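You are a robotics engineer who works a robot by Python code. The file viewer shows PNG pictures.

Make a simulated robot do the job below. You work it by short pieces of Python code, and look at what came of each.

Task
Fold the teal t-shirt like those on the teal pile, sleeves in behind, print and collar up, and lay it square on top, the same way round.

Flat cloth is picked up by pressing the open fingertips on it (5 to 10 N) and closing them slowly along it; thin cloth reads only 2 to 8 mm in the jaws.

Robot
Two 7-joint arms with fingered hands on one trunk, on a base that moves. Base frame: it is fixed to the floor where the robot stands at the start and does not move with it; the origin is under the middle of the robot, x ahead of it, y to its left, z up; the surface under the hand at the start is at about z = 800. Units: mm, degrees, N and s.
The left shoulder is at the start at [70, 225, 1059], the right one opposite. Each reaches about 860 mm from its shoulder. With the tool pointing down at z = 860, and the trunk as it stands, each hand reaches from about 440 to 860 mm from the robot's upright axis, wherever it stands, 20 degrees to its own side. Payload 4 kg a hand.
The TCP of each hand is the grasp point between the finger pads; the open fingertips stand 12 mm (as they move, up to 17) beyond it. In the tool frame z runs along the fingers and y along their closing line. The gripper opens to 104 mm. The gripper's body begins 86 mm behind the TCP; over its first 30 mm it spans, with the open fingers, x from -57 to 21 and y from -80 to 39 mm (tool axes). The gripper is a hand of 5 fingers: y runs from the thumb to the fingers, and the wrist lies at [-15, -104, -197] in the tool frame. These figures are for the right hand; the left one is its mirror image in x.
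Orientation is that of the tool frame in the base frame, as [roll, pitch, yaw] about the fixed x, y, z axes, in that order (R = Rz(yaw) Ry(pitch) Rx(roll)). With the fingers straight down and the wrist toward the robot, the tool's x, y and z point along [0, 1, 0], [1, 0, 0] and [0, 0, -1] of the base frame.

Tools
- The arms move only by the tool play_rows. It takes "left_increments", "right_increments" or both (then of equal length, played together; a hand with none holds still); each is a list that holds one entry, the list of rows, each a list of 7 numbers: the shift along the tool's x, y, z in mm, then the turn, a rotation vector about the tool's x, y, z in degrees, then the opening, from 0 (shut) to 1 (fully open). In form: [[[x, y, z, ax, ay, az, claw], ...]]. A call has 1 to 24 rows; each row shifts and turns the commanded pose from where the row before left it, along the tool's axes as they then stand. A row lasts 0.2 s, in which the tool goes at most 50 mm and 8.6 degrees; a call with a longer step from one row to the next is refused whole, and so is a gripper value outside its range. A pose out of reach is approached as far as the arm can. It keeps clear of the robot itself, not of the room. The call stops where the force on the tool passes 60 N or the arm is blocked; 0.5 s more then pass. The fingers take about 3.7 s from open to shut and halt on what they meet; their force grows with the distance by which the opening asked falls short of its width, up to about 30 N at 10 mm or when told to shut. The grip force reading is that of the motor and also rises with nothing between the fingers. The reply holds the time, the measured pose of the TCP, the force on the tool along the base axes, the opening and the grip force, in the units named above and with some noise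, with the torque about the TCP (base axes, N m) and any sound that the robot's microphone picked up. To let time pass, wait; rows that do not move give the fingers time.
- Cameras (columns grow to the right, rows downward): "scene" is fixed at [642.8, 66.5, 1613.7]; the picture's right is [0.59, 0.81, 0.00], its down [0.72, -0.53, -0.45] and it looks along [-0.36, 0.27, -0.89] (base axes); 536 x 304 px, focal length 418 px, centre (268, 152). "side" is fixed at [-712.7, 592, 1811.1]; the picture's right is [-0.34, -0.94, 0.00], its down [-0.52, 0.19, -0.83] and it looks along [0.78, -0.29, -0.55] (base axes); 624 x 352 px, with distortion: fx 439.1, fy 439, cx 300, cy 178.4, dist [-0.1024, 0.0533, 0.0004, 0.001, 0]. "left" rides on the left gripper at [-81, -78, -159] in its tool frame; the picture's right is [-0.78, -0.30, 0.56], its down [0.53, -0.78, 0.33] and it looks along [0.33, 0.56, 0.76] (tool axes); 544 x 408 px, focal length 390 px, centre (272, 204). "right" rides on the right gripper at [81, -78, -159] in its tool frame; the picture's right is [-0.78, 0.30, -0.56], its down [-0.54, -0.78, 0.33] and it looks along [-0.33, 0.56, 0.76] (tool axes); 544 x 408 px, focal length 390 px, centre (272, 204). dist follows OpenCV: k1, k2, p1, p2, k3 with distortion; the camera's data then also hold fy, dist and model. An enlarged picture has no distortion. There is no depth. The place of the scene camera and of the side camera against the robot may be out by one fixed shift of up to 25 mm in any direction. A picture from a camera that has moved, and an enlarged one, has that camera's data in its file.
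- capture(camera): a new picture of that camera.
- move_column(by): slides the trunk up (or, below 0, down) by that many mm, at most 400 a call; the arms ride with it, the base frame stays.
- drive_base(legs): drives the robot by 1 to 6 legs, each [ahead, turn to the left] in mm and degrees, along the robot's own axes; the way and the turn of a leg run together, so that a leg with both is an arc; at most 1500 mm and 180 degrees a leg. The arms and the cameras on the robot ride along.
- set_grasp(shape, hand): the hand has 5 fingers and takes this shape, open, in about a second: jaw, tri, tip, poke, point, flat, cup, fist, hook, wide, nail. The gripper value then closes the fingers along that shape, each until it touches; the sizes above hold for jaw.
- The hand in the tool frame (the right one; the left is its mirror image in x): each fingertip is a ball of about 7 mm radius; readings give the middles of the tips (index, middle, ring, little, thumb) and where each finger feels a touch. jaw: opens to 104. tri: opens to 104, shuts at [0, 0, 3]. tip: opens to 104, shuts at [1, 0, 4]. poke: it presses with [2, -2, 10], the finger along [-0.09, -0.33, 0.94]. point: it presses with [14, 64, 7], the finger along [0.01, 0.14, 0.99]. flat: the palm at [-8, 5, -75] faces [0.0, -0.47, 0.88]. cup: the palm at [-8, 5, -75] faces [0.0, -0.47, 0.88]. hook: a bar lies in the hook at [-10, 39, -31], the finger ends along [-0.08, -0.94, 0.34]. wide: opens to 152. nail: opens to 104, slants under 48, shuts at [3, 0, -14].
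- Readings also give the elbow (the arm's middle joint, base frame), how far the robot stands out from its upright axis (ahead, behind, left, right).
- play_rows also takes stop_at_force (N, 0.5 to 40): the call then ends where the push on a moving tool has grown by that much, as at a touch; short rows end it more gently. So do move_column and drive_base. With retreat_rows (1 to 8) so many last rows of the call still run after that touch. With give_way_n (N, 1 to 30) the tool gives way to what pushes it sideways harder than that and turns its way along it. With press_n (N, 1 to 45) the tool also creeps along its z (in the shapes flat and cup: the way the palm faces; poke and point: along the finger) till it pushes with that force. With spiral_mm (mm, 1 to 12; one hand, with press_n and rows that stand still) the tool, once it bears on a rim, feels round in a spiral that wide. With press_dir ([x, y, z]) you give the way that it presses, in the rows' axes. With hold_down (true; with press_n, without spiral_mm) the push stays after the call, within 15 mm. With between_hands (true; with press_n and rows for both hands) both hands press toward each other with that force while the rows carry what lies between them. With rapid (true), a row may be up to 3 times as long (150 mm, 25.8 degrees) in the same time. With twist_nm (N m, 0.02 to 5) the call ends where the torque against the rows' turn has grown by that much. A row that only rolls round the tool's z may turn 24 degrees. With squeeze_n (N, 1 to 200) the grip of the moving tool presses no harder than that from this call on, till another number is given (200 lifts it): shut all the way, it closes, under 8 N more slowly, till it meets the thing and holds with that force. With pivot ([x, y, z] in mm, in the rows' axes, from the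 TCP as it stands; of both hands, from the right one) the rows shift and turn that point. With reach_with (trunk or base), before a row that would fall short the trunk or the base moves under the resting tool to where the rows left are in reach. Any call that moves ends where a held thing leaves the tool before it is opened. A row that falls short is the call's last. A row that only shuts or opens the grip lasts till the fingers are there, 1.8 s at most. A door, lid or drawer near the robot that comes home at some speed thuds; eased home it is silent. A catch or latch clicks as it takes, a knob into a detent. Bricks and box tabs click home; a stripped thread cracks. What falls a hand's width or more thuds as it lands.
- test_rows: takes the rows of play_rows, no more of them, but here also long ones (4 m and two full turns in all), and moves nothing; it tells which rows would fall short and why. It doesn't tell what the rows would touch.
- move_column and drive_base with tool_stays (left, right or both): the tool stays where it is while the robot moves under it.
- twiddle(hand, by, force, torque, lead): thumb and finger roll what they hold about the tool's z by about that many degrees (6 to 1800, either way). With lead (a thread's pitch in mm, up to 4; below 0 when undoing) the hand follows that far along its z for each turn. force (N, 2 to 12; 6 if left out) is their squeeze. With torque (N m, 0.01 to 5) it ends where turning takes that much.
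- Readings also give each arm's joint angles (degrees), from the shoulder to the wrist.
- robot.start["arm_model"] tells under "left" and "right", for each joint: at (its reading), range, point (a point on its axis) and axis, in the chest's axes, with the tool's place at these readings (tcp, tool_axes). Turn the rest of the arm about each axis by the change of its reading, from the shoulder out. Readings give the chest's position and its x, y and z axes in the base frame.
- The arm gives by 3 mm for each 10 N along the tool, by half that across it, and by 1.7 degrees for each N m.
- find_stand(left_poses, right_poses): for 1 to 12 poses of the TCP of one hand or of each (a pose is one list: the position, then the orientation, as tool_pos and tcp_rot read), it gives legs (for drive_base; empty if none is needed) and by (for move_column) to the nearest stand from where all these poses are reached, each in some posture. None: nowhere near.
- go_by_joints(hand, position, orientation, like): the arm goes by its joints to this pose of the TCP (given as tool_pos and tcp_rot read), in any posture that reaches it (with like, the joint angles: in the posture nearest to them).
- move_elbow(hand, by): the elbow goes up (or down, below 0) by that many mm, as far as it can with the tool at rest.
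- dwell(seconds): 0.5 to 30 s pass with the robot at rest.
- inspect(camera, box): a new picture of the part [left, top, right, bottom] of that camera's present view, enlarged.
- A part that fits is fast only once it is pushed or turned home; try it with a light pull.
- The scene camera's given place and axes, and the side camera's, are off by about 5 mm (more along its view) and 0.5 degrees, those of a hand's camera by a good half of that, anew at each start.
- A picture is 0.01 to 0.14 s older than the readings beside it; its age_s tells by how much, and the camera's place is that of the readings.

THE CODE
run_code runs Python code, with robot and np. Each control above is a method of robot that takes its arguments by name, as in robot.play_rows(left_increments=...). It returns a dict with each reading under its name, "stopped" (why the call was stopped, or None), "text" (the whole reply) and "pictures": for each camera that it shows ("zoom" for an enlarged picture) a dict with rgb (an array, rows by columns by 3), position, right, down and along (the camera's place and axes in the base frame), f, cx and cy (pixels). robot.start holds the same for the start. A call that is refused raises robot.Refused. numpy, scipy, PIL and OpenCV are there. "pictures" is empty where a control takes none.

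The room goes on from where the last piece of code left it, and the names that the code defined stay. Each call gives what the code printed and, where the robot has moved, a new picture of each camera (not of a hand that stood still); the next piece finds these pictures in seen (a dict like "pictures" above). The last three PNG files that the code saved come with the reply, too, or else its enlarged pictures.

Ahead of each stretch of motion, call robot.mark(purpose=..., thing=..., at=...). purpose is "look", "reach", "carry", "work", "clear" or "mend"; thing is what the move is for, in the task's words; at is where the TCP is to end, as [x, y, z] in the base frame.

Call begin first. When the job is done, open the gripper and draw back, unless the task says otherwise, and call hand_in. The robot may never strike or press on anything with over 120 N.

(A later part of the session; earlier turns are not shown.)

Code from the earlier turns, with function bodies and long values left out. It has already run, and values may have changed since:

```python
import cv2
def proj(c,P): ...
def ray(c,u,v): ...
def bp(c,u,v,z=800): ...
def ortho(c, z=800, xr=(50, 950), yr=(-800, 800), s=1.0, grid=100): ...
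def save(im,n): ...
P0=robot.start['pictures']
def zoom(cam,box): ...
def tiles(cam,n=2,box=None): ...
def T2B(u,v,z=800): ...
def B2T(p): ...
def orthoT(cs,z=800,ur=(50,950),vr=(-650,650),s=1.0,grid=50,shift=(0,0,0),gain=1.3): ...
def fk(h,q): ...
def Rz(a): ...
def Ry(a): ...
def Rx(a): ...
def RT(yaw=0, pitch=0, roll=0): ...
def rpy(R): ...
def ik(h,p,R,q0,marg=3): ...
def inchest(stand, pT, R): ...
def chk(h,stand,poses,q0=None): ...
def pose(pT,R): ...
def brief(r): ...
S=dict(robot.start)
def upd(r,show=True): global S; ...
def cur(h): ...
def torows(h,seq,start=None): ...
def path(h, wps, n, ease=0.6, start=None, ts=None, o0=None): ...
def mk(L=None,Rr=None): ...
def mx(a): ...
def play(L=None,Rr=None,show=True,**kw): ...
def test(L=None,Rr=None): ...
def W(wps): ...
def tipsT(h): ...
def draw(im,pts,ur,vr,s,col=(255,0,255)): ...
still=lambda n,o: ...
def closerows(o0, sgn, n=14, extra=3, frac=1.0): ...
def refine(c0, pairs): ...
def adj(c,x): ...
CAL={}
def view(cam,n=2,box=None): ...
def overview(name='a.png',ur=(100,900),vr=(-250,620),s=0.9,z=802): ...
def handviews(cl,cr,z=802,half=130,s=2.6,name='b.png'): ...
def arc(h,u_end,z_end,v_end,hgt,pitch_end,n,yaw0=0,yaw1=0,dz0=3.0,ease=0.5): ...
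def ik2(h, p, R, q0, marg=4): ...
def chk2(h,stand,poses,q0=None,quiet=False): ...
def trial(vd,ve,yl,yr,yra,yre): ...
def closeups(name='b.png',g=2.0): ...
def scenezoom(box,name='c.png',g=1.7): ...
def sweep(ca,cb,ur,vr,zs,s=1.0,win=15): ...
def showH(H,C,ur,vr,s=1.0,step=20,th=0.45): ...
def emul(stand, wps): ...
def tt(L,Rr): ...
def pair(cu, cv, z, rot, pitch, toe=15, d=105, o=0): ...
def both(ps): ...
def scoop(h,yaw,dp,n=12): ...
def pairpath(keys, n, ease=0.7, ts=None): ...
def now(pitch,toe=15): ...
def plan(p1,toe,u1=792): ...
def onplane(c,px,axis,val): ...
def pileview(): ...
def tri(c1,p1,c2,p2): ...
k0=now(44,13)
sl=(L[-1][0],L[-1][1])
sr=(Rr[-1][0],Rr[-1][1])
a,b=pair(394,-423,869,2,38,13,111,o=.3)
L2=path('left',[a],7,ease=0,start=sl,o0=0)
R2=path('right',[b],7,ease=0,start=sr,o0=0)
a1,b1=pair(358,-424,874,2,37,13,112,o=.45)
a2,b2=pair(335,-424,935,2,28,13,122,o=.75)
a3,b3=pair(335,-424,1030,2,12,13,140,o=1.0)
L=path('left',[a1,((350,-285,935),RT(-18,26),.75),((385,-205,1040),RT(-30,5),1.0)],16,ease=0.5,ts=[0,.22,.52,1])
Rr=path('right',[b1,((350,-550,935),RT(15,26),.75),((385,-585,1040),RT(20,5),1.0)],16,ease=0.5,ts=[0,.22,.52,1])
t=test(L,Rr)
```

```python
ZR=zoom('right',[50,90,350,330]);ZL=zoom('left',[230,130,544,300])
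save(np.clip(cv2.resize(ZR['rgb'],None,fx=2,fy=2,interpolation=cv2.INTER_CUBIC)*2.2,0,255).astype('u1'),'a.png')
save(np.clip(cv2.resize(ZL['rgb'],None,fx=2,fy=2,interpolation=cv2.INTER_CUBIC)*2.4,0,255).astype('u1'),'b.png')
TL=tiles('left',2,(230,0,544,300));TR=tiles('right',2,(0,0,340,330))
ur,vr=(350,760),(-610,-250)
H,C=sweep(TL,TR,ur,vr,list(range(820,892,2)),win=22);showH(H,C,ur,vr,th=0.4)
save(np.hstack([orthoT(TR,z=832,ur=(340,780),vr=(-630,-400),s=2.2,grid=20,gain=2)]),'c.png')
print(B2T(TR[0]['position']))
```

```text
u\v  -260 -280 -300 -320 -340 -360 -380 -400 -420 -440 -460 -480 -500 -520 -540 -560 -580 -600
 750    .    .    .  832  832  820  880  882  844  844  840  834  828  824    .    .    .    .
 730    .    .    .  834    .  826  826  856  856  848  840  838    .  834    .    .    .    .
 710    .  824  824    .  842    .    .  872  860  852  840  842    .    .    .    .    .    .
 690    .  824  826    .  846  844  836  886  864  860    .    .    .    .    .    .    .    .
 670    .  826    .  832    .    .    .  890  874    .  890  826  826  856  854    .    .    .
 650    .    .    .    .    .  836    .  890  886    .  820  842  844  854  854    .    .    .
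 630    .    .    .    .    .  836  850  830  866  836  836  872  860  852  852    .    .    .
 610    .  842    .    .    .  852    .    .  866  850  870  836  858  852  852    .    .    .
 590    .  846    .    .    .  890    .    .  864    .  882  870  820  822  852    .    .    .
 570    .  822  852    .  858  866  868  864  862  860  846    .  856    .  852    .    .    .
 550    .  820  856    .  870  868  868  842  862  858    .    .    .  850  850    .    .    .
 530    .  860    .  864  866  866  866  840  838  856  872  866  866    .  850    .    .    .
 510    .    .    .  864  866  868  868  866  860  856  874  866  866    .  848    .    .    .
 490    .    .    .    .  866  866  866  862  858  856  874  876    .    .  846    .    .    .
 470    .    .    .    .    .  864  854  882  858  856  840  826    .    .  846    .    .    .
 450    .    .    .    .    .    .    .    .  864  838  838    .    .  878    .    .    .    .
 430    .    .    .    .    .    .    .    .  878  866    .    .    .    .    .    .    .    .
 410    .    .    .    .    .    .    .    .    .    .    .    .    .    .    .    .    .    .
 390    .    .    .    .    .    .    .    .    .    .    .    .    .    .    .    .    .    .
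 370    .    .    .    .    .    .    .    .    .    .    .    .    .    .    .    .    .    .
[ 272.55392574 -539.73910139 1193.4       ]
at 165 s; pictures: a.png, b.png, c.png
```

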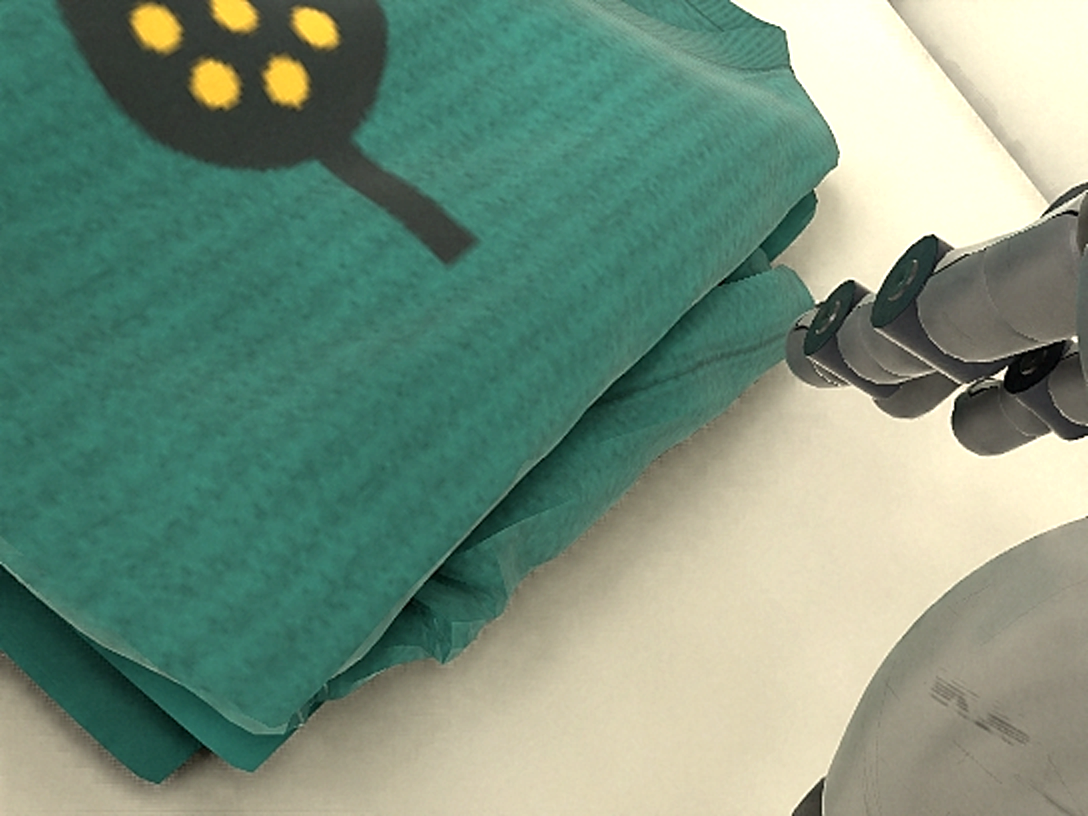

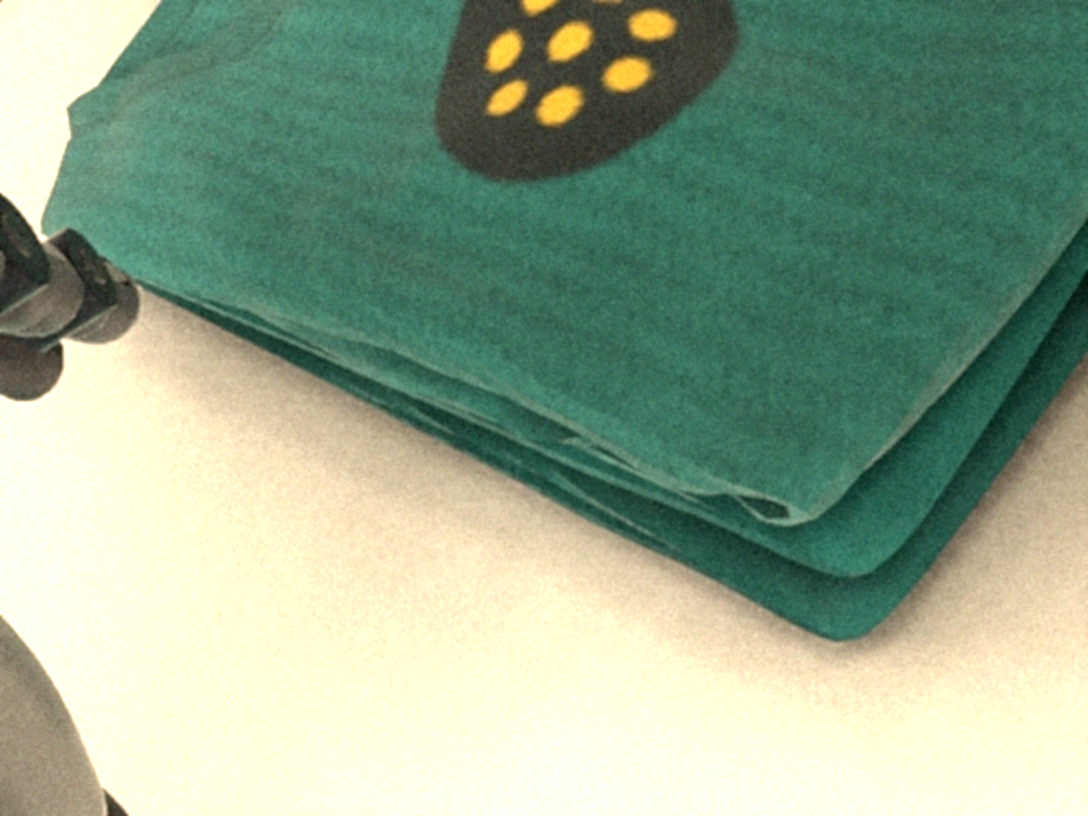

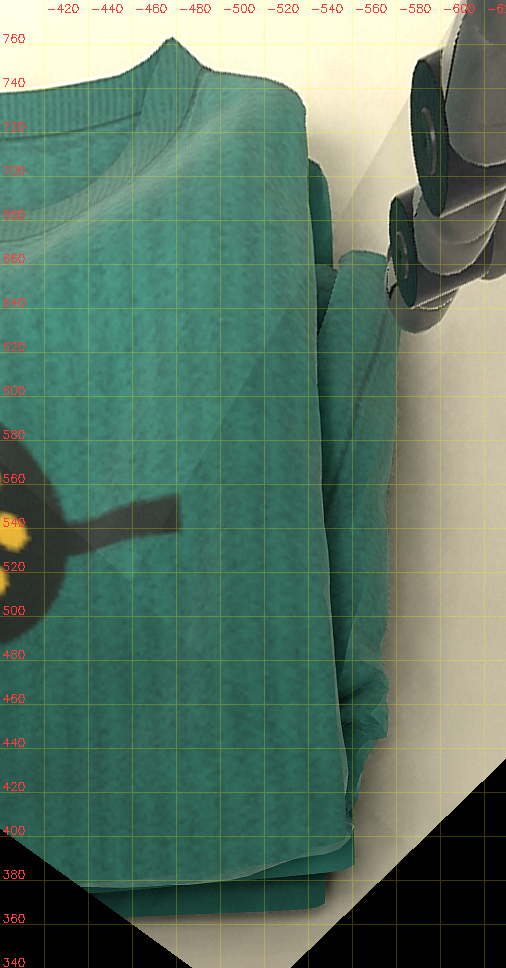

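```python
robot.mark(purpose='mend',thing='tuck in the right edge of the teal t-shirt on the pile',at=T2B(580,-550,845).tolist())
Rr=path('right',[((520,-618,945),RT(8,2,12),1.0),((582,-622,868),RT(2,0,22),1.0)],12,ease=0.6)
mx(mk(None,Rr));t=test(None,Rr)
if 'every row is in reach' in t['text']:
    r=play(None,Rr)
    print(np.round(tipsT('right')),B2T(S['right_elbow']))
    TR2=tiles('right',2)
    ur,vr=(420,740),(-660,-480)
    save(np.hstack([draw(orthoT(c,z=832,ur=ur,vr=vr,s=2.6,grid=20,gain=2),tipsT('right'),ur,vr,2.6) for c in (TR,TR2)]),'c.png')
    print(B2T(TR2[0]['position']))
```

```text
right_increments 12 max step 29.3 3.2
every row is in reach
right fingertips at the last pose, as now bent (base frame): [[706.0, -531.0, 867.0], [714.0, -546.0, 861.0], [717.0, -563.0, 858.0], [718.0, -584.0, 870.0], [595.0, -555.0, 868.0]]
t 170.4 stopped None
left T [ 385.2 -204.7 1039.7] ypr [-29.9   5.   -0.2] F [0.6, 0.2, -0.3] gap 102.2 grip 0.1 q [26.0, 46.0, -56.0, 144.0, 16.0, -83.0, 52.0]
right T [ 583.7 -622.   869. ] ypr [ 2.1  0.2 22.1] F [-1.3, 0.8, -1.3] gap 100.6 grip 0.1 q [81.0, 34.0, -148.0, 58.0, -132.0, -19.0, -88.0]
base T [   4.1 -258. ] -8.2 chest z 1349.4
[[ 637. -613.  868.]
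 [ 642. -628.  861.]
 [ 644. -647.  858.]
 [ 642. -667.  870.]
 [ 523. -624.  869.]] [ 291.02223275 -698.67450221 1291.        ]
[ 504.32828756 -609.10231355 1047.7       ]
at 170 s; pictures: scene, right, side, c.png
```

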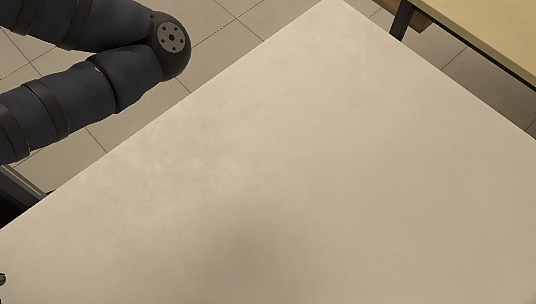

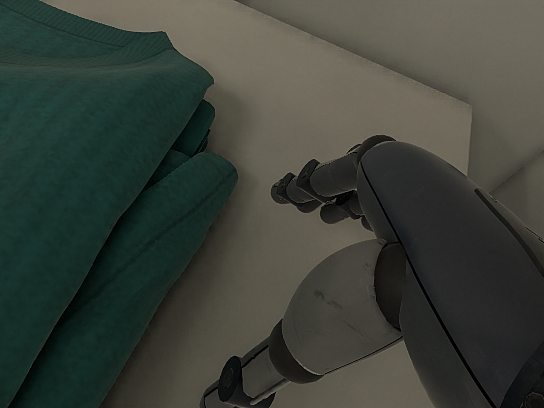

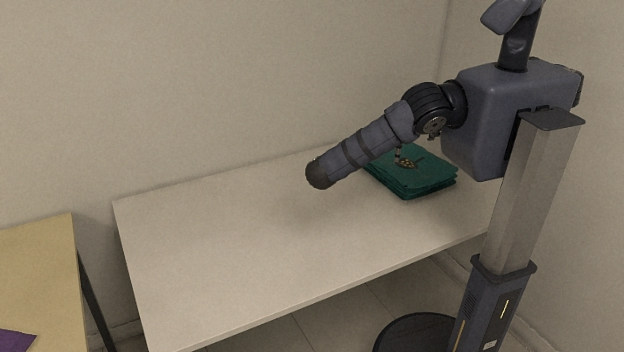

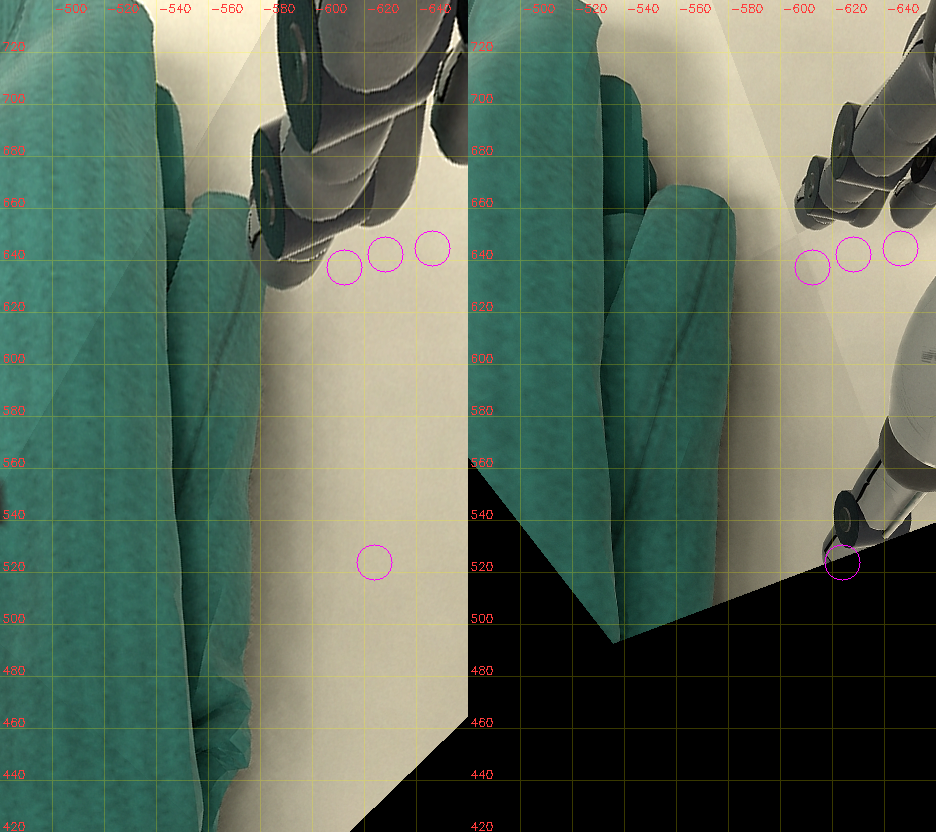

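```python
Rq=RT(2,0,22)
Rr=path('right',[((583,-614,834),Rq,1.0),((583,-594,831),Rq,1.0),((583,-575,839),Rq,1.0),((583,-556,845),Rq,1.0)],15,ease=0.3,ts=[0,.27,.5,.75,1])
mx(mk(None,Rr));t=test(None,Rr)
if 'every row is in reach' in t['text']:
    r=play(None,Rr)
    print(np.round(tipsT('right')))
    TR3=tiles('right',2)
    ur,vr=(420,740),(-660,-480)
    save(np.hstack([draw(orthoT(c,z=838,ur=ur,vr=vr,s=2.6,grid=20,gain=2),tipsT('right'),ur,vr,2.6) for c in (TR2,TR3)]),'c.png')
    ZR=zoom('right',[40,60,440,408]);save(np.clip(cv2.resize(ZR['rgb'],None,fx=2,fy=2,interpolation=cv2.INTER_CUBIC)*2.2,0,255).astype('u1'),'b.png')
    z2=pileview()
```

```text
right_increments 15 max step 9.7 0.1
every row is in reach
right fingertips at the last pose, as now bent (base frame): [[698.0, -466.0, 843.0], [705.0, -481.0, 836.0], [709.0, -498.0, 834.0], [709.0, -519.0, 846.0], [586.0, -490.0, 843.0]]
t 173.9 stopped None
left T [ 385.1 -204.8 1039.6] ypr [-29.9   5.   -0.2] F [0.0, -0.7, -0.8] gap 102.2 grip 0.2 q [26.0, 46.0, -56.0, 144.0, 16.0, -83.0, 52.0]
right T [ 582.4 -556.9  844.5] ypr [ 1.9  0.2 21.9] F [-0.1, -2.5, -3.4] gap 103.7 grip 0.1 q [75.0, 33.0, -134.0, 62.0, -135.0, -8.0, -93.0]
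base T [   4.1 -258. ] -8.2 chest z 1350.4
[[ 643. -548.  846.]
 [ 641. -564.  837.]
 [ 643. -582.  834.]
 [ 640. -603.  846.]
 [ 524. -559.  842.]]
at 174 s; pictures: scene, right, side, c.png, b.png, a.png
```

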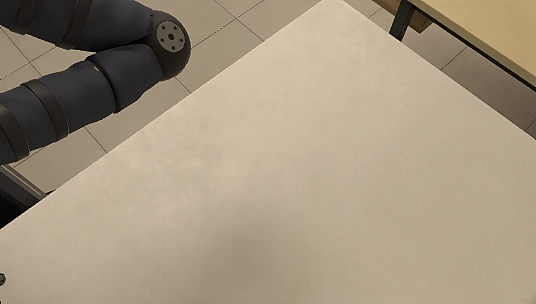

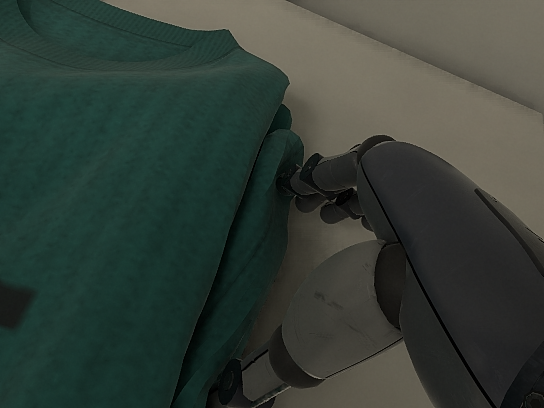

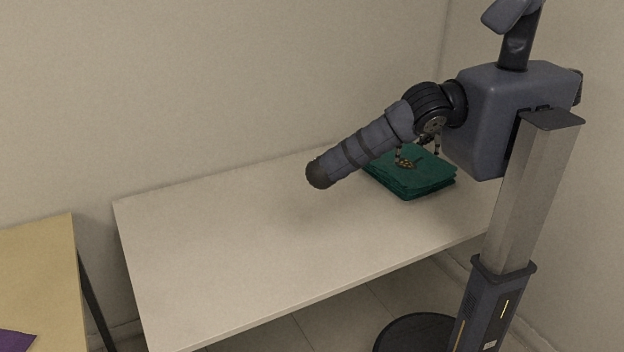

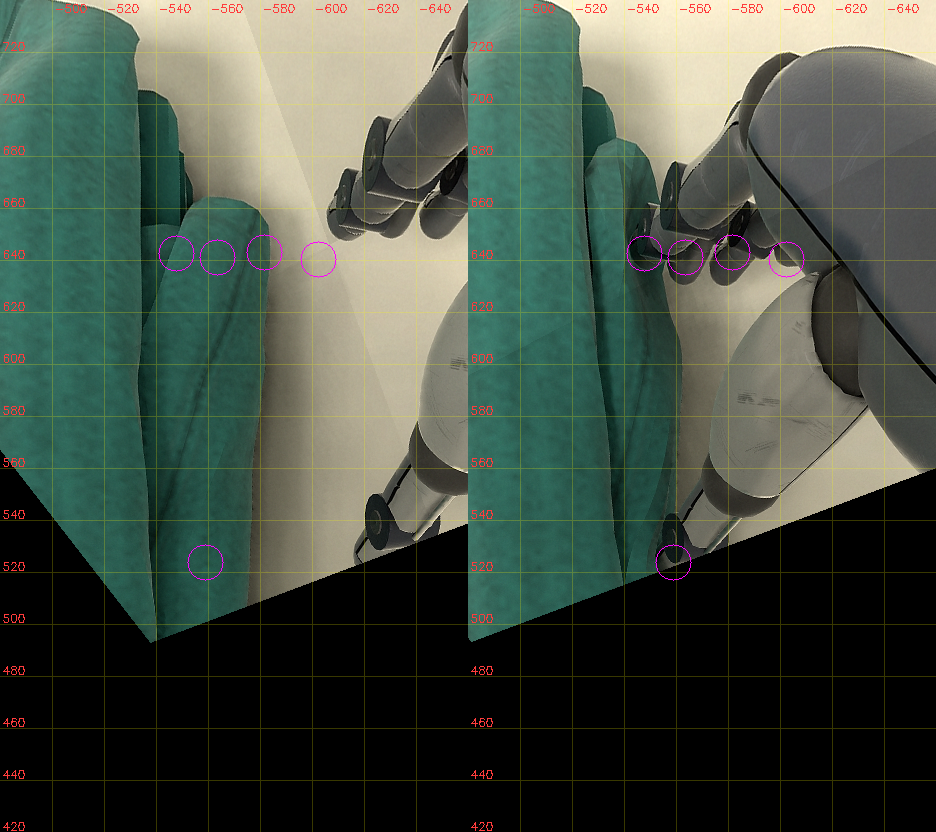

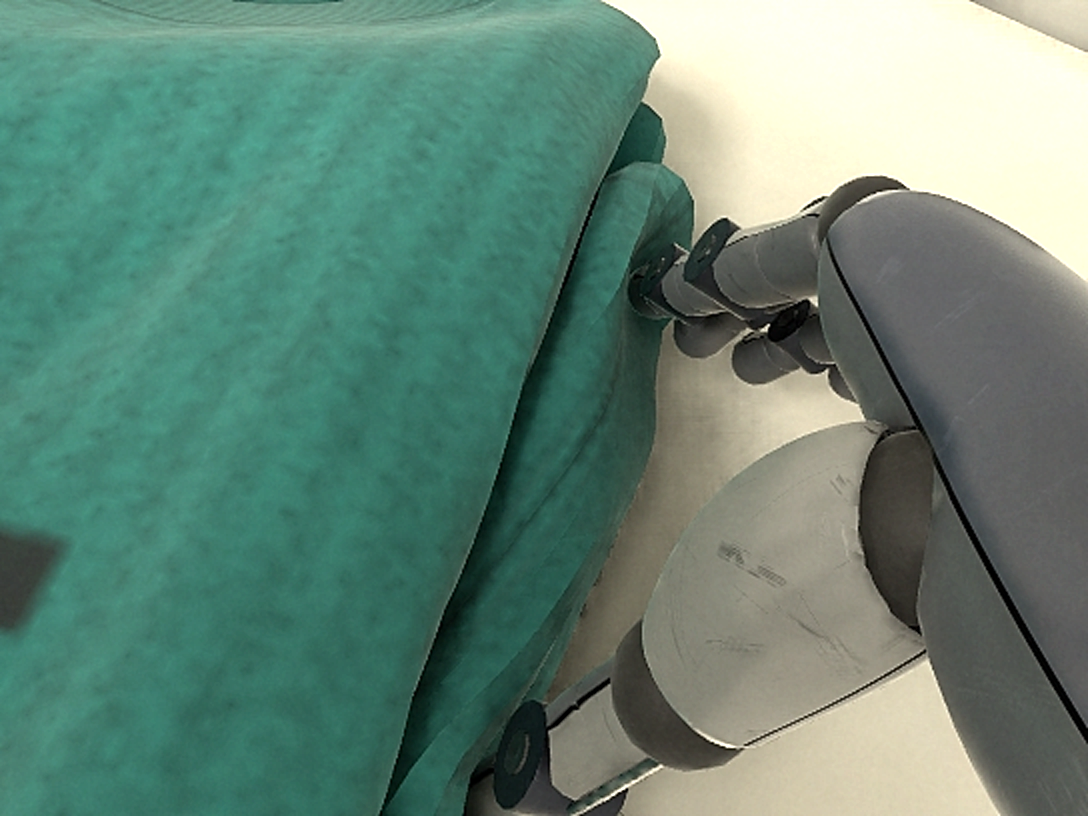

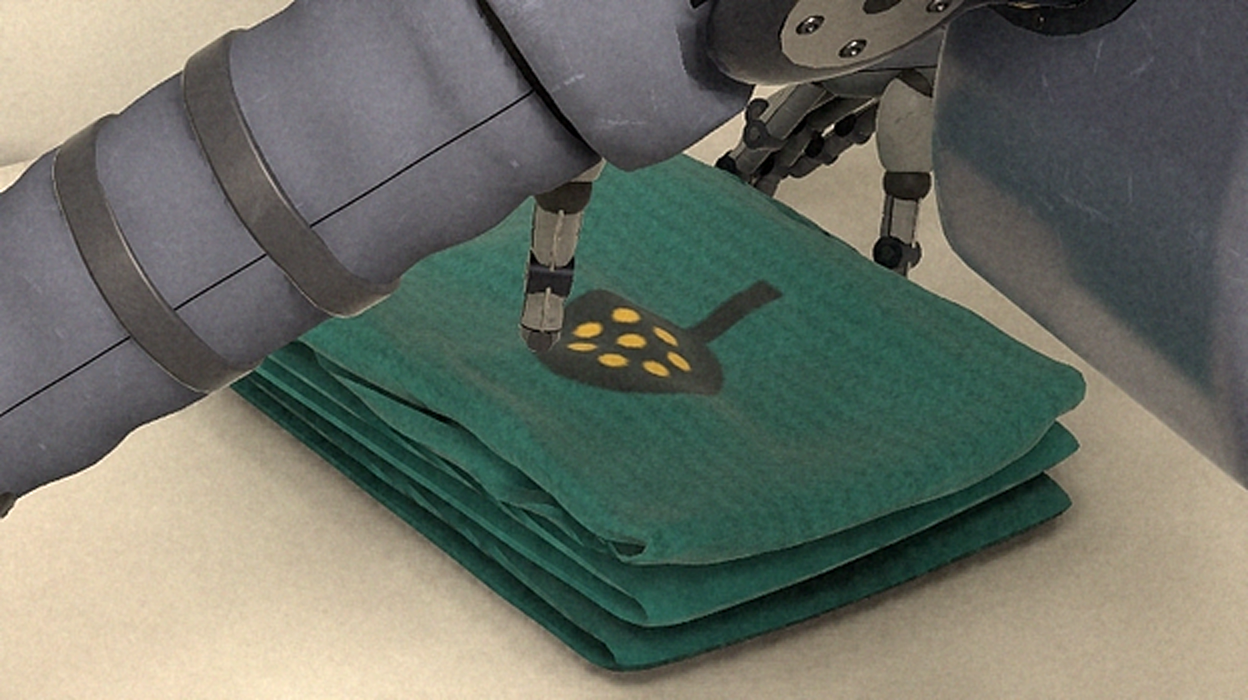

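```python
robot.mark(purpose='clear',thing='folded teal t-shirt on the pile',at=T2B(400,-590,1040).tolist())
Rr=path('right',[((581,-598,852),Rq,1.0),((520,-612,935),RT(8,2,12),1.0),((400,-590,1040),RT(18,5),1.0)],16,ease=0.5,ts=[0,.28,.6,1])
mx(mk(None,Rr));t=test(None,Rr)
if 'every row is in reach' in t['text']:
    r=play(None,Rr)
    TR4=tiles('right',2,(0,0,360,360));TL4=tiles('left',2,(220,0,544,300));z2=pileview()
    ur,vr=(330,790),(-610,-230)
    save(np.hstack([orthoT(c,z=842,ur=ur,vr=vr,s=2.0,grid=20,gain=g) for c,g in((TL4,2.2),(TR4,2.0))]),'c.png')
    ZR=zoom('right',[0,20,380,350]);save(np.clip(cv2.resize(ZR['rgb'],None,fx=2,fy=2,interpolation=cv2.INTER_CUBIC)*2.2,0,255).astype('u1'),'b.png')
```

```text
right_increments 16 max step 32.1 3.0
every row is in reach
right fingertips at the last pose, as now bent (base frame): [[522.0, -505.0, 1044.0], [527.0, -521.0, 1041.0], [535.0, -536.0, 1045.0], [537.0, -552.0, 1064.0], [416.0, -561.0, 1034.0]]
t 177.7 stopped None
left T [ 384.5 -204.6 1039.8] ypr [-29.9   5.   -0.2] F [0.4, 0.4, -0.1] gap 102.2 grip 0.0 q [26.0, 46.0, -56.0, 144.0, 16.0, -83.0, 52.0]
right T [ 400.3 -589.4 1040.4] ypr [17.9  5.   0. ] F [-0.9, 0.6, -4.4] gap 103.7 grip 0.1 q [93.0, 81.0, -119.0, 128.0, -137.0, 33.0, -136.0]
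base T [   4.1 -258. ] -8.2 chest z 1350.2
at 178 s; pictures: scene, right, side, a.png, c.png, b.png
```

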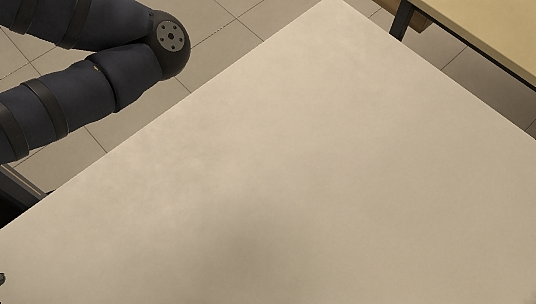

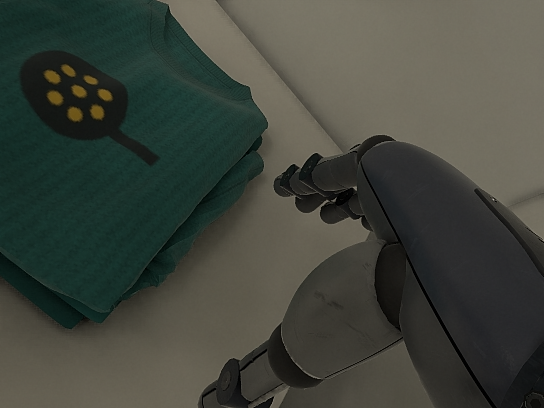

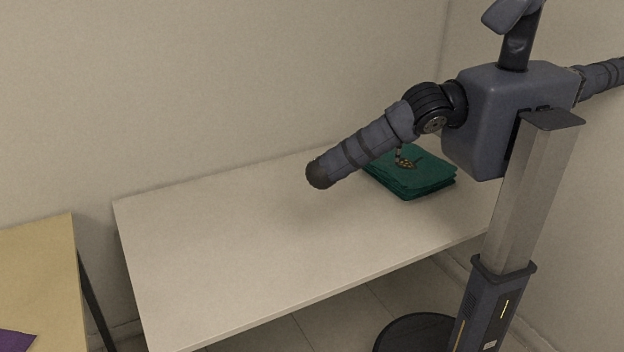

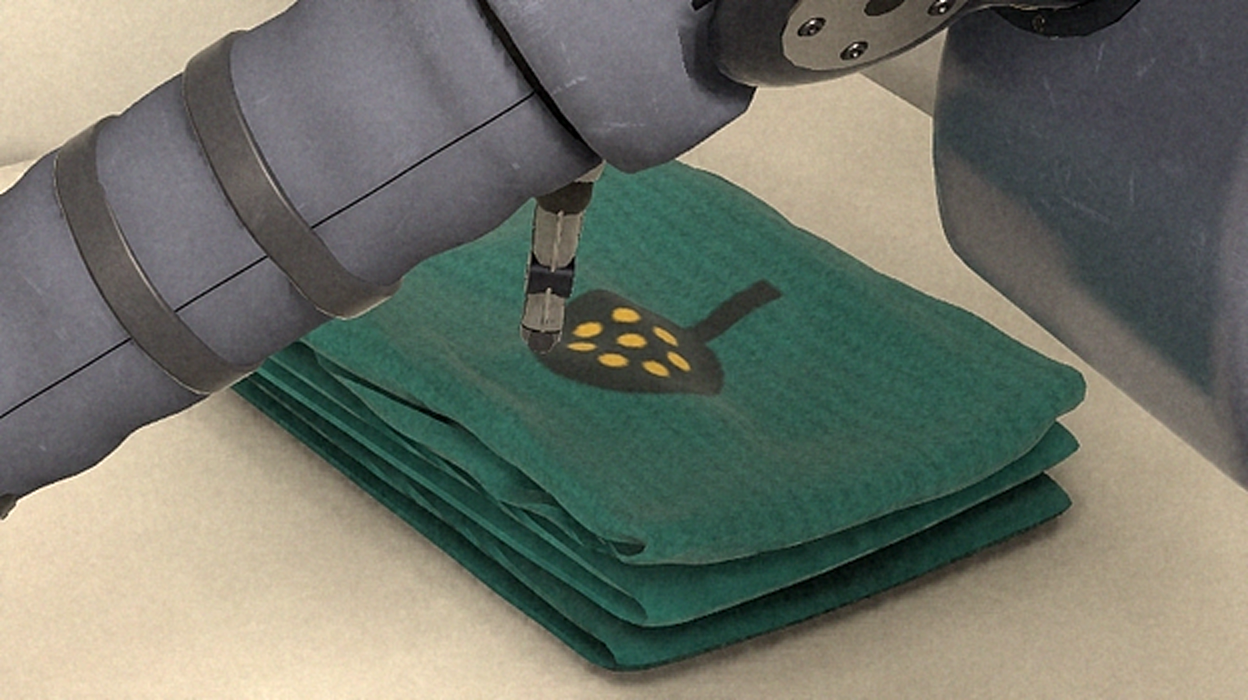

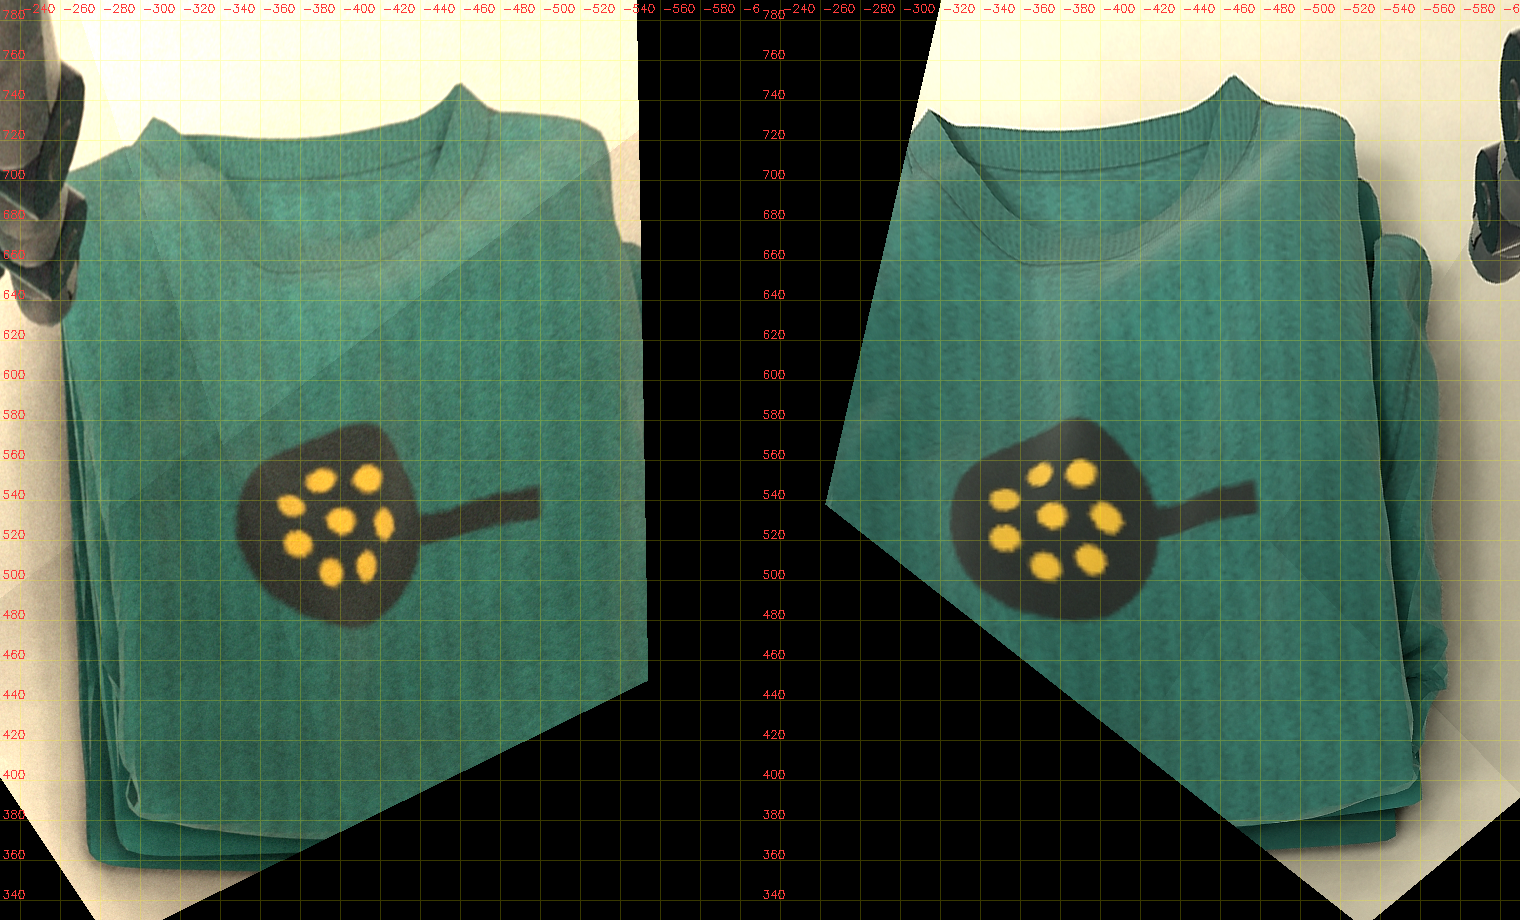

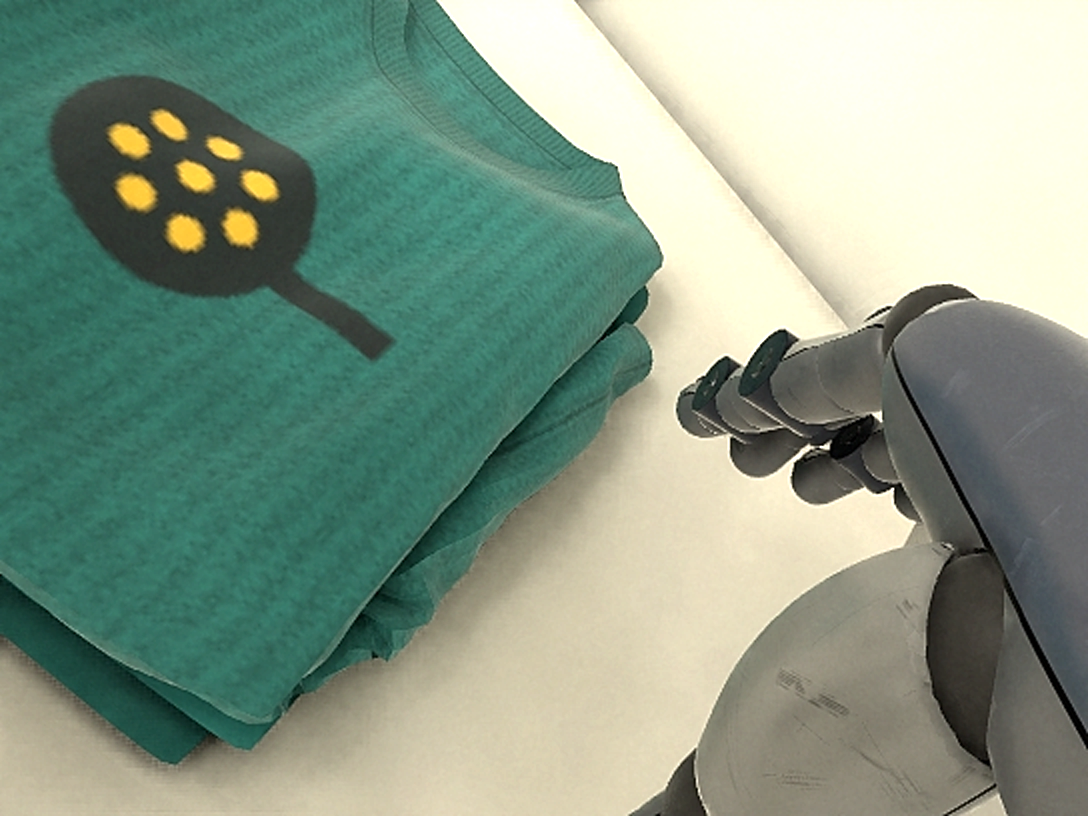

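```python
def attip(pT,R,tip=(0,-59,2)): return tuple(B2T(T2B(*pT)-R@np.array(tip,float)))
for yaw,roll in [(-25,65),(-25,58),(-30,68)]:
    Rt=RT(yaw,0,roll)
    wp=[((520,-640,960),RT(-5,2,roll/2),1.0),(attip((630,-610,860),Rt),Rt,1.0),(attip((630,-595,838),Rt),Rt,1.0),(attip((630,-548,841),Rt),Rt,1.0),(attip((630,-505,843),Rt),Rt,1.0),(attip((620,-590,865),Rt),Rt,1.0)]
    t=robot.test_rows(**mk(None,W(wp)));print(yaw,roll,[l for l in t['text'].split('\n') if 'fingertips' not in l])
    p=T2B(*wp[4][0]);print(np.round(B2T(np.array(S['right_fingertips'])@Rt.T+p)).tolist())
    box=np.array([[x,y,z] for x in(-57,21) for y in(-80,39) for z in(-86,-116)]);print('body low',np.round((box@Rt.T+p)[:,2].min()),'wrist',np.round(B2T(Rt@np.array([-15,-104,-197.])+p)))
    chk2('right',(4.1,-258,-8.2,1350),[(w[0],w[1]) for w in wp[1:5:3]])
tt(W([((470,-320,930),RT(-15,0),.7),((490,-335,872),RT(-15,0),.7)]),None)
c=TR2[0];c2=TR2[1]
cs=adj(P0['side'],CAL['side'])
print('room corner',tri(cs,(436,80),seen['right'],(400,130)) if False else '')
print('wall corner line',[onplane(cs,px,0,u).tolist() for px in [(447,5),(433,115)] for u in (900,920)])
```

```text
-25 65 ['right hand would fall short: row 2, 3, 4, 5, 6 (row 2: the arm is stretched; short by 44.0 mm and 9.0 degrees; the last pose is in reach with the trunk moved by -150.0 mm; with reach_with the robot looks for a place from which the rows are in reach)']
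[[737.0, -551.0, 848.0], [735.0, -557.0, 832.0], [732.0, -568.0, 818.0], [719.0, -588.0, 812.0], [629.0, -504.0, 843.0]]
body low 829.0 wrist [ 510. -655.  914.]
right (np.float64(682.7061149920435), np.float64(-636.5772650523878), np.float64(860.8452365234814)) err 31 [  52.   19. -113.    7. -135.  -41.  -54.] elbT [ 271. -616. 1147.]
right (np.float64(682.7061149920435), np.float64(-531.5772650523878), np.float64(843.8452365234814)) err 15 [  49.   11. -106.    7. -137.  -37.  -60.] elbT [ 277. -570. 1132.]
-25 58 ['right hand would fall short: row 2, 3, 4, 5, 6 (row 2: the arm is stretched; short by 31.0 mm and 6.0 degrees; the last pose is in reach with the trunk moved by -150.0 mm; with reach_with the robot looks for a place from which the rows are in reach)']
[[738.0, -551.0, 847.0], [735.0, -558.0, 833.0], [730.0, -571.0, 820.0], [717.0, -591.0, 817.0], [629.0, -504.0, 843.0]]
body low 841.0 wrist [ 515. -646.  936.]
right (np.float64(682.755358210622), np.float64(-636.4716626293575), np.float64(861.0598385284665)) err 22 [  53.   19. -113.    7. -143.  -38.  -52.] elbT [ 276. -615. 1154.]
right (np.float64(682.7553582106221), np.float64(-531.4716626293575), np.float64(844.0598385284665)) err 5 [  51.   11. -108.    7. -142.  -34.  -58.] elbT [ 283. -569. 1139.]
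-30 68 ['right hand would fall short: row 2, 3, 4, 5, 6 (row 2: the arm is stretched; short by 39.0 mm and 8.0 degrees; the last pose is in reach with the trunk moved by -150.0 mm; with reach_with the robot looks for a place from which the rows are in reach)']
[[733.0, -561.0, 848.0], [731.0, -565.0, 832.0], [726.0, -575.0, 817.0], [712.0, -594.0, 810.0], [629.0, -504.0, 843.0]]
body low 823.0 wrist [ 496. -647.  904.]
right (np.float64(680.1683149687151), np.float64(-641.1059295440671), np.float64(860.7492131868319)) err 27 [  51.   19. -119.    7. -122.  -41.  -56.] elbT [ 266. -614. 1141.]
right (np.float64(680.1683149687151), np.float64(-536.1059295440672), np.float64(843.7492131868319)) err 11 [  48.   11. -111.    7. -123.  -38.  -65.] elbT [ 272. -568. 1126.]
['every row is in reach']
room corner 
wall corner line [[900.0, -856.0, 1380.0], [920.0, -876.0, 1375.0], [900.0, -884.0, 818.0], [920.0, -905.0, 805.0]]
at 178 s; pictures: scene, side
```

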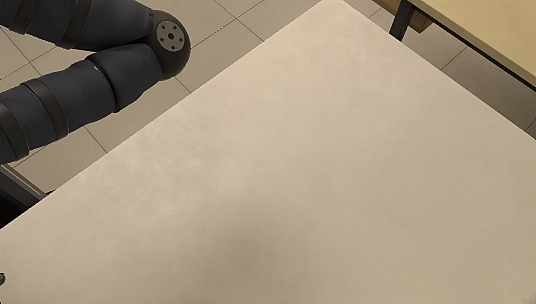

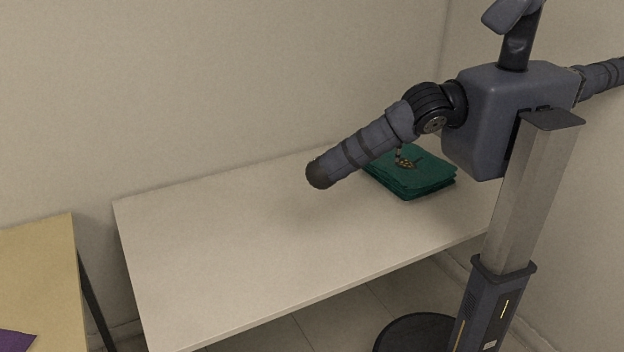

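```python
print(B2T(S['right_elbow']))
Rt=RT(-25,0,58);low=(4.1,-258,-8.2,1230)
wp=[((520,-630,915),RT(-3,2,28),1.0),(attip((630,-605,862),Rt),Rt,1.0),(attip((630,-592,838),Rt),Rt,1.0),(attip((630,-548,841),Rt),Rt,1.0),(attip((630,-505,843),Rt),Rt,1.0),(attip((620,-590,865),Rt),Rt,1.0),((520,-620,960),RT(0,2,25),1.0)]
wl=[((440,-280,915),RT(-22,2),.8)]+[((490,-335,885),RT(-15,0),.7)]*2+[((490,-335,860),RT(-15,0),.7)]*3+[((440,-280,950),RT(-22,2),.8)]
tt(emul(low,wl),emul(low,wp))
chk2('right',low,[(tuple(np.round(w[0]).tolist()),w[1]) for w in wp]);
```

```text
[  63.68020128 -818.86435505 1344.        ]
['right hand would fall short: row 2, 3, 4, 6 (row 2: joint 7 at its end (1 is at the shoulder); short by 37.0 mm and 8.0 degrees; another posture of the arm reaches the last pose; with reach_with the robot looks for a place from which the rows are in reach)']
right (520, -630, 915) err 0 [  74.   69.  -97.   95.  -82.   23. -160.] elbT [ 126. -808. 1191.]
right (683.0, -631.0, 863.0) err 13 [  38.   32.  -28.   54.  -90.   34. -168.] elbT [ 208. -681. 1017.]
right (683.0, -618.0, 839.0) err 17 [  38.   30.  -31.   53.  -90.   31. -168.] elbT [ 208. -674. 1010.]
right (683.0, -574.0, 842.0) err 6 [  37.   28.  -32.   55.  -90.   28. -168.] elbT [ 209. -662. 1003.]
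right (683.0, -531.0, 844.0) err 0 [  37.   27.  -38.   58.  -92.   24. -162.] elbT [ 211. -657. 1000.]
right (673.0, -616.0, 866.0) err 6 [  36.   32.  -27.   57.  -90.   34. -168.] elbT [ 198. -681. 1010.]
right (520, -620, 960) err 0 [  35.   62.  -36.  100. -102.   52. -158.] elbT [ 108. -789. 1104.]
at 178 s; pictures: scene, side
```

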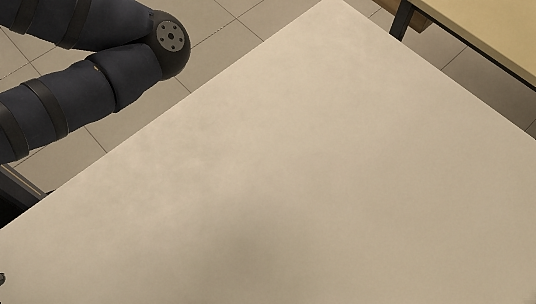

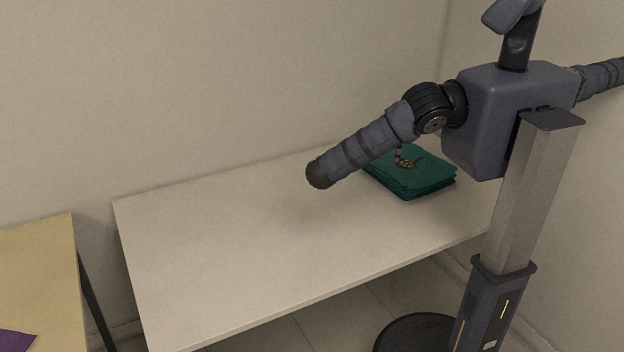

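```python
res=[]
for yaw in (-25,-10):
  for pitch in (10,20,30):
    for roll in (50,60):
        Rt=RT(yaw,pitch,roll)
        wp=[((520,-620,950),RT(-3,pitch/2,roll/2),1.0),(attip((625,-600,862),Rt),Rt,1.0),(attip((625,-590,838),Rt),Rt,1.0),(attip((625,-548,841),Rt),Rt,1.0),(attip((625,-505,843),Rt),Rt,1.0),(attip((615,-585,865),Rt),Rt,1.0),((520,-610,960),RT(0,2,25),1.0)]
        t=robot.test_rows(**mk(None,W(wp)));p=T2B(*wp[4][0])
        tp=np.round(B2T(np.array(S['right_fingertips'])@Rt.T+p)).astype(int).tolist()
        box=np.array([[x,y,z] for x in(-57,21) for y in(-80,39) for z in(-86,-116)])
        print(yaw,pitch,roll,'ok' if 'every row' in t['text'] else t['text'][28:110],'axis',np.round(B2T(Rt[:,2]),2),'low',round((box@Rt.T+p)[:,2].min()),tp[:4])
```

```text
-25 10 50  row 3 (row 3: the arm is stretched; short by 15.0 mm and 0.0 degrees; another pos axis [ 0.42  0.65 -0.63] low 852 [[731, -549, 867], [729, -559, 854], [726, -574, 843], [713, -594, 843]]
-25 10 60  row 2, 3, 4, 6 (row 2: the arm is stretched; short by 19.0 mm and 4.0 degrees; an axis [ 0.44  0.75 -0.49] low 834 [[730, -550, 868], [730, -558, 853], [728, -571, 840], [715, -591, 836]]
-25 20 50 ok axis [ 0.52  0.6  -0.6 ] low 848 [[725, -547, 887], [726, -558, 874], [724, -573, 864], [711, -594, 864]]
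-25 20 60  row 2, 3, 4 (row 2: the arm is stretched; short by 15.0 mm and 3.0 degrees; anoth axis [ 0.52  0.71 -0.47] low 831 [[725, -547, 887], [727, -556, 873], [727, -570, 861], [715, -591, 857]]
-25 30 50 ok axis [ 0.62  0.56 -0.56] low 844 [[717, -543, 905], [719, -555, 893], [719, -571, 884], [706, -591, 883]]
-25 30 60  row 2, 3, 4, 5, 6 (row 2: the arm is stretched; short by 15.0 mm and 3.0 degrees; axis [ 0.59  0.68 -0.43] low 828 [[716, -544, 905], [720, -553, 893], [722, -568, 881], [711, -589, 877]]
-10 10 50  row 2, 3, 4, 5, 6 (row 2: the arm is stretched; short by 30.0 mm and 4.0 degrees; axis [ 0.24  0.74 -0.63] low 852 [[739, -521, 867], [739, -531, 854], [740, -546, 843], [733, -569, 843]]
-10 10 60  row 2, 3, 4, 5, 6 (row 2: the arm is stretched; short by 49.0 mm and 9.0 degrees; axis [ 0.24  0.84 -0.49] low 834 [[738, -521, 868], [740, -529, 853], [741, -542, 840], [735, -565, 836]]
-10 20 50  row 2, 3, 4, 5, 6 (row 2: the arm is stretched; short by 22.0 mm and 3.0 degrees; axis [ 0.35  0.72 -0.6 ] low 848 [[733, -520, 887], [736, -530, 874], [738, -545, 864], [731, -568, 864]]
-10 20 60  row 2, 3, 4, 5, 6 (row 2: the arm is stretched; short by 44.0 mm and 8.0 degrees; axis [ 0.32  0.82 -0.47] low 831 [[732, -520, 887], [736, -528, 873], [740, -542, 861], [734, -565, 857]]
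-10 30 50  row 2, 3, 4, 5, 6 (row 2: the arm is stretched; short by 19.0 mm and 3.0 degrees; axis [ 0.45  0.7  -0.56] low 844 [[724, -518, 905], [729, -529, 893], [733, -544, 884], [726, -568, 883]]
-10 30 60  row 2, 3, 4, 5, 6, 7 (row 2: the arm is stretched; short by 42.0 mm and 8.0 degre axis [ 0.4   0.81 -0.43] low 828 [[723, -519, 905], [730, -527, 893], [735, -541, 881], [730, -564, 877]]
at 178 s; pictures: scene, side
```

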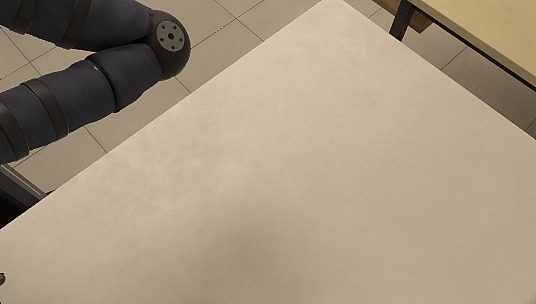

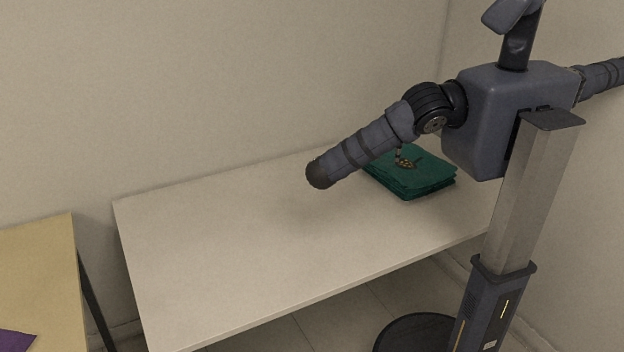

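```python
def pokeplan(yaw,pitch,roll,u):
    Rt=RT(yaw,pitch,roll)
    return Rt,[((520,-610,950),RT(-3,pitch/2,roll/2),1.0),(attip((u-8,-592,862),Rt),Rt,1.0),(attip((u-4,-585,839),Rt),Rt,1.0),(attip((u,-548,841),Rt),Rt,1.0),(attip((u+8,-505,843),Rt),Rt,1.0),(attip((u-15,-580,868),Rt),Rt,1.0),((520,-600,960),RT(0,2,25),1.0)]
for dz in (0,60):
  for yaw,pitch,roll,u in [(-25,20,60,610),(-25,20,60,600),(-20,18,62,600),(-25,18,66,600),(-20,18,62,615)]:
    Rt,wp=pokeplan(yaw,pitch,roll,u)
    t=robot.test_rows(**mk(None,emul((4.1,-258,-8.2,1350.2-dz),wp)))
    print(dz,yaw,pitch,roll,u,'ok' if 'every row' in t['text'] else t['text'][28:120],np.round(B2T(Rt[:,2]),2))
```

```text
0 -25 20 60 610  row 3, 4 (row 3: the arm is stretched; short by 20.0 mm and 0.0 degrees; another posture of [ 0.52  0.71 -0.47]
0 -25 20 60 600  row 3 (row 3: the arm is stretched; short by 11.0 mm and 0.0 degrees; another posture of th [ 0.52  0.71 -0.47]
0 -20 18 62 600  row 2, 3, 4, 5 (row 2: the arm is stretched; short by 8.0 mm and 2.0 degrees; another postu [ 0.44  0.78 -0.45]
0 -25 18 66 600  row 2, 3, 4, 5 (row 2: the arm is stretched; short by 7.0 mm and 2.0 degrees; another postu [ 0.5   0.77 -0.39]
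0 -20 18 62 615  row 2, 3, 4, 5, 6 (row 2: the arm is stretched; short by 17.0 mm and 3.0 degrees; another p [ 0.44  0.78 -0.45]
60 -25 20 60 610  row 7 (row 7: joint 3, 5 at its end (1 is at the shoulder); short by 7.0 mm and 2.0 degrees [ 0.52  0.71 -0.47]
60 -25 20 60 600  row 7 (row 7: joint 3 at its end (1 is at the shoulder); short by 8.0 mm and 3.0 degrees; a [ 0.52  0.71 -0.47]
60 -20 18 62 600  row 7 (row 7: joint 3, 5 at its end (1 is at the shoulder); short by 7.0 mm and 2.0 degrees [ 0.44  0.78 -0.45]
60 -25 18 66 600  row 7 (row 7: joint 3 at its end (1 is at the shoulder); short by 9.0 mm and 3.0 degrees; a [ 0.5   0.77 -0.39]
60 -20 18 62 615  row 7 (row 7: joint 3, 5 at its end (1 is at the shoulder); short by 8.0 mm and 2.0 degrees [ 0.44  0.78 -0.45]
at 178 s; pictures: scene, side
```

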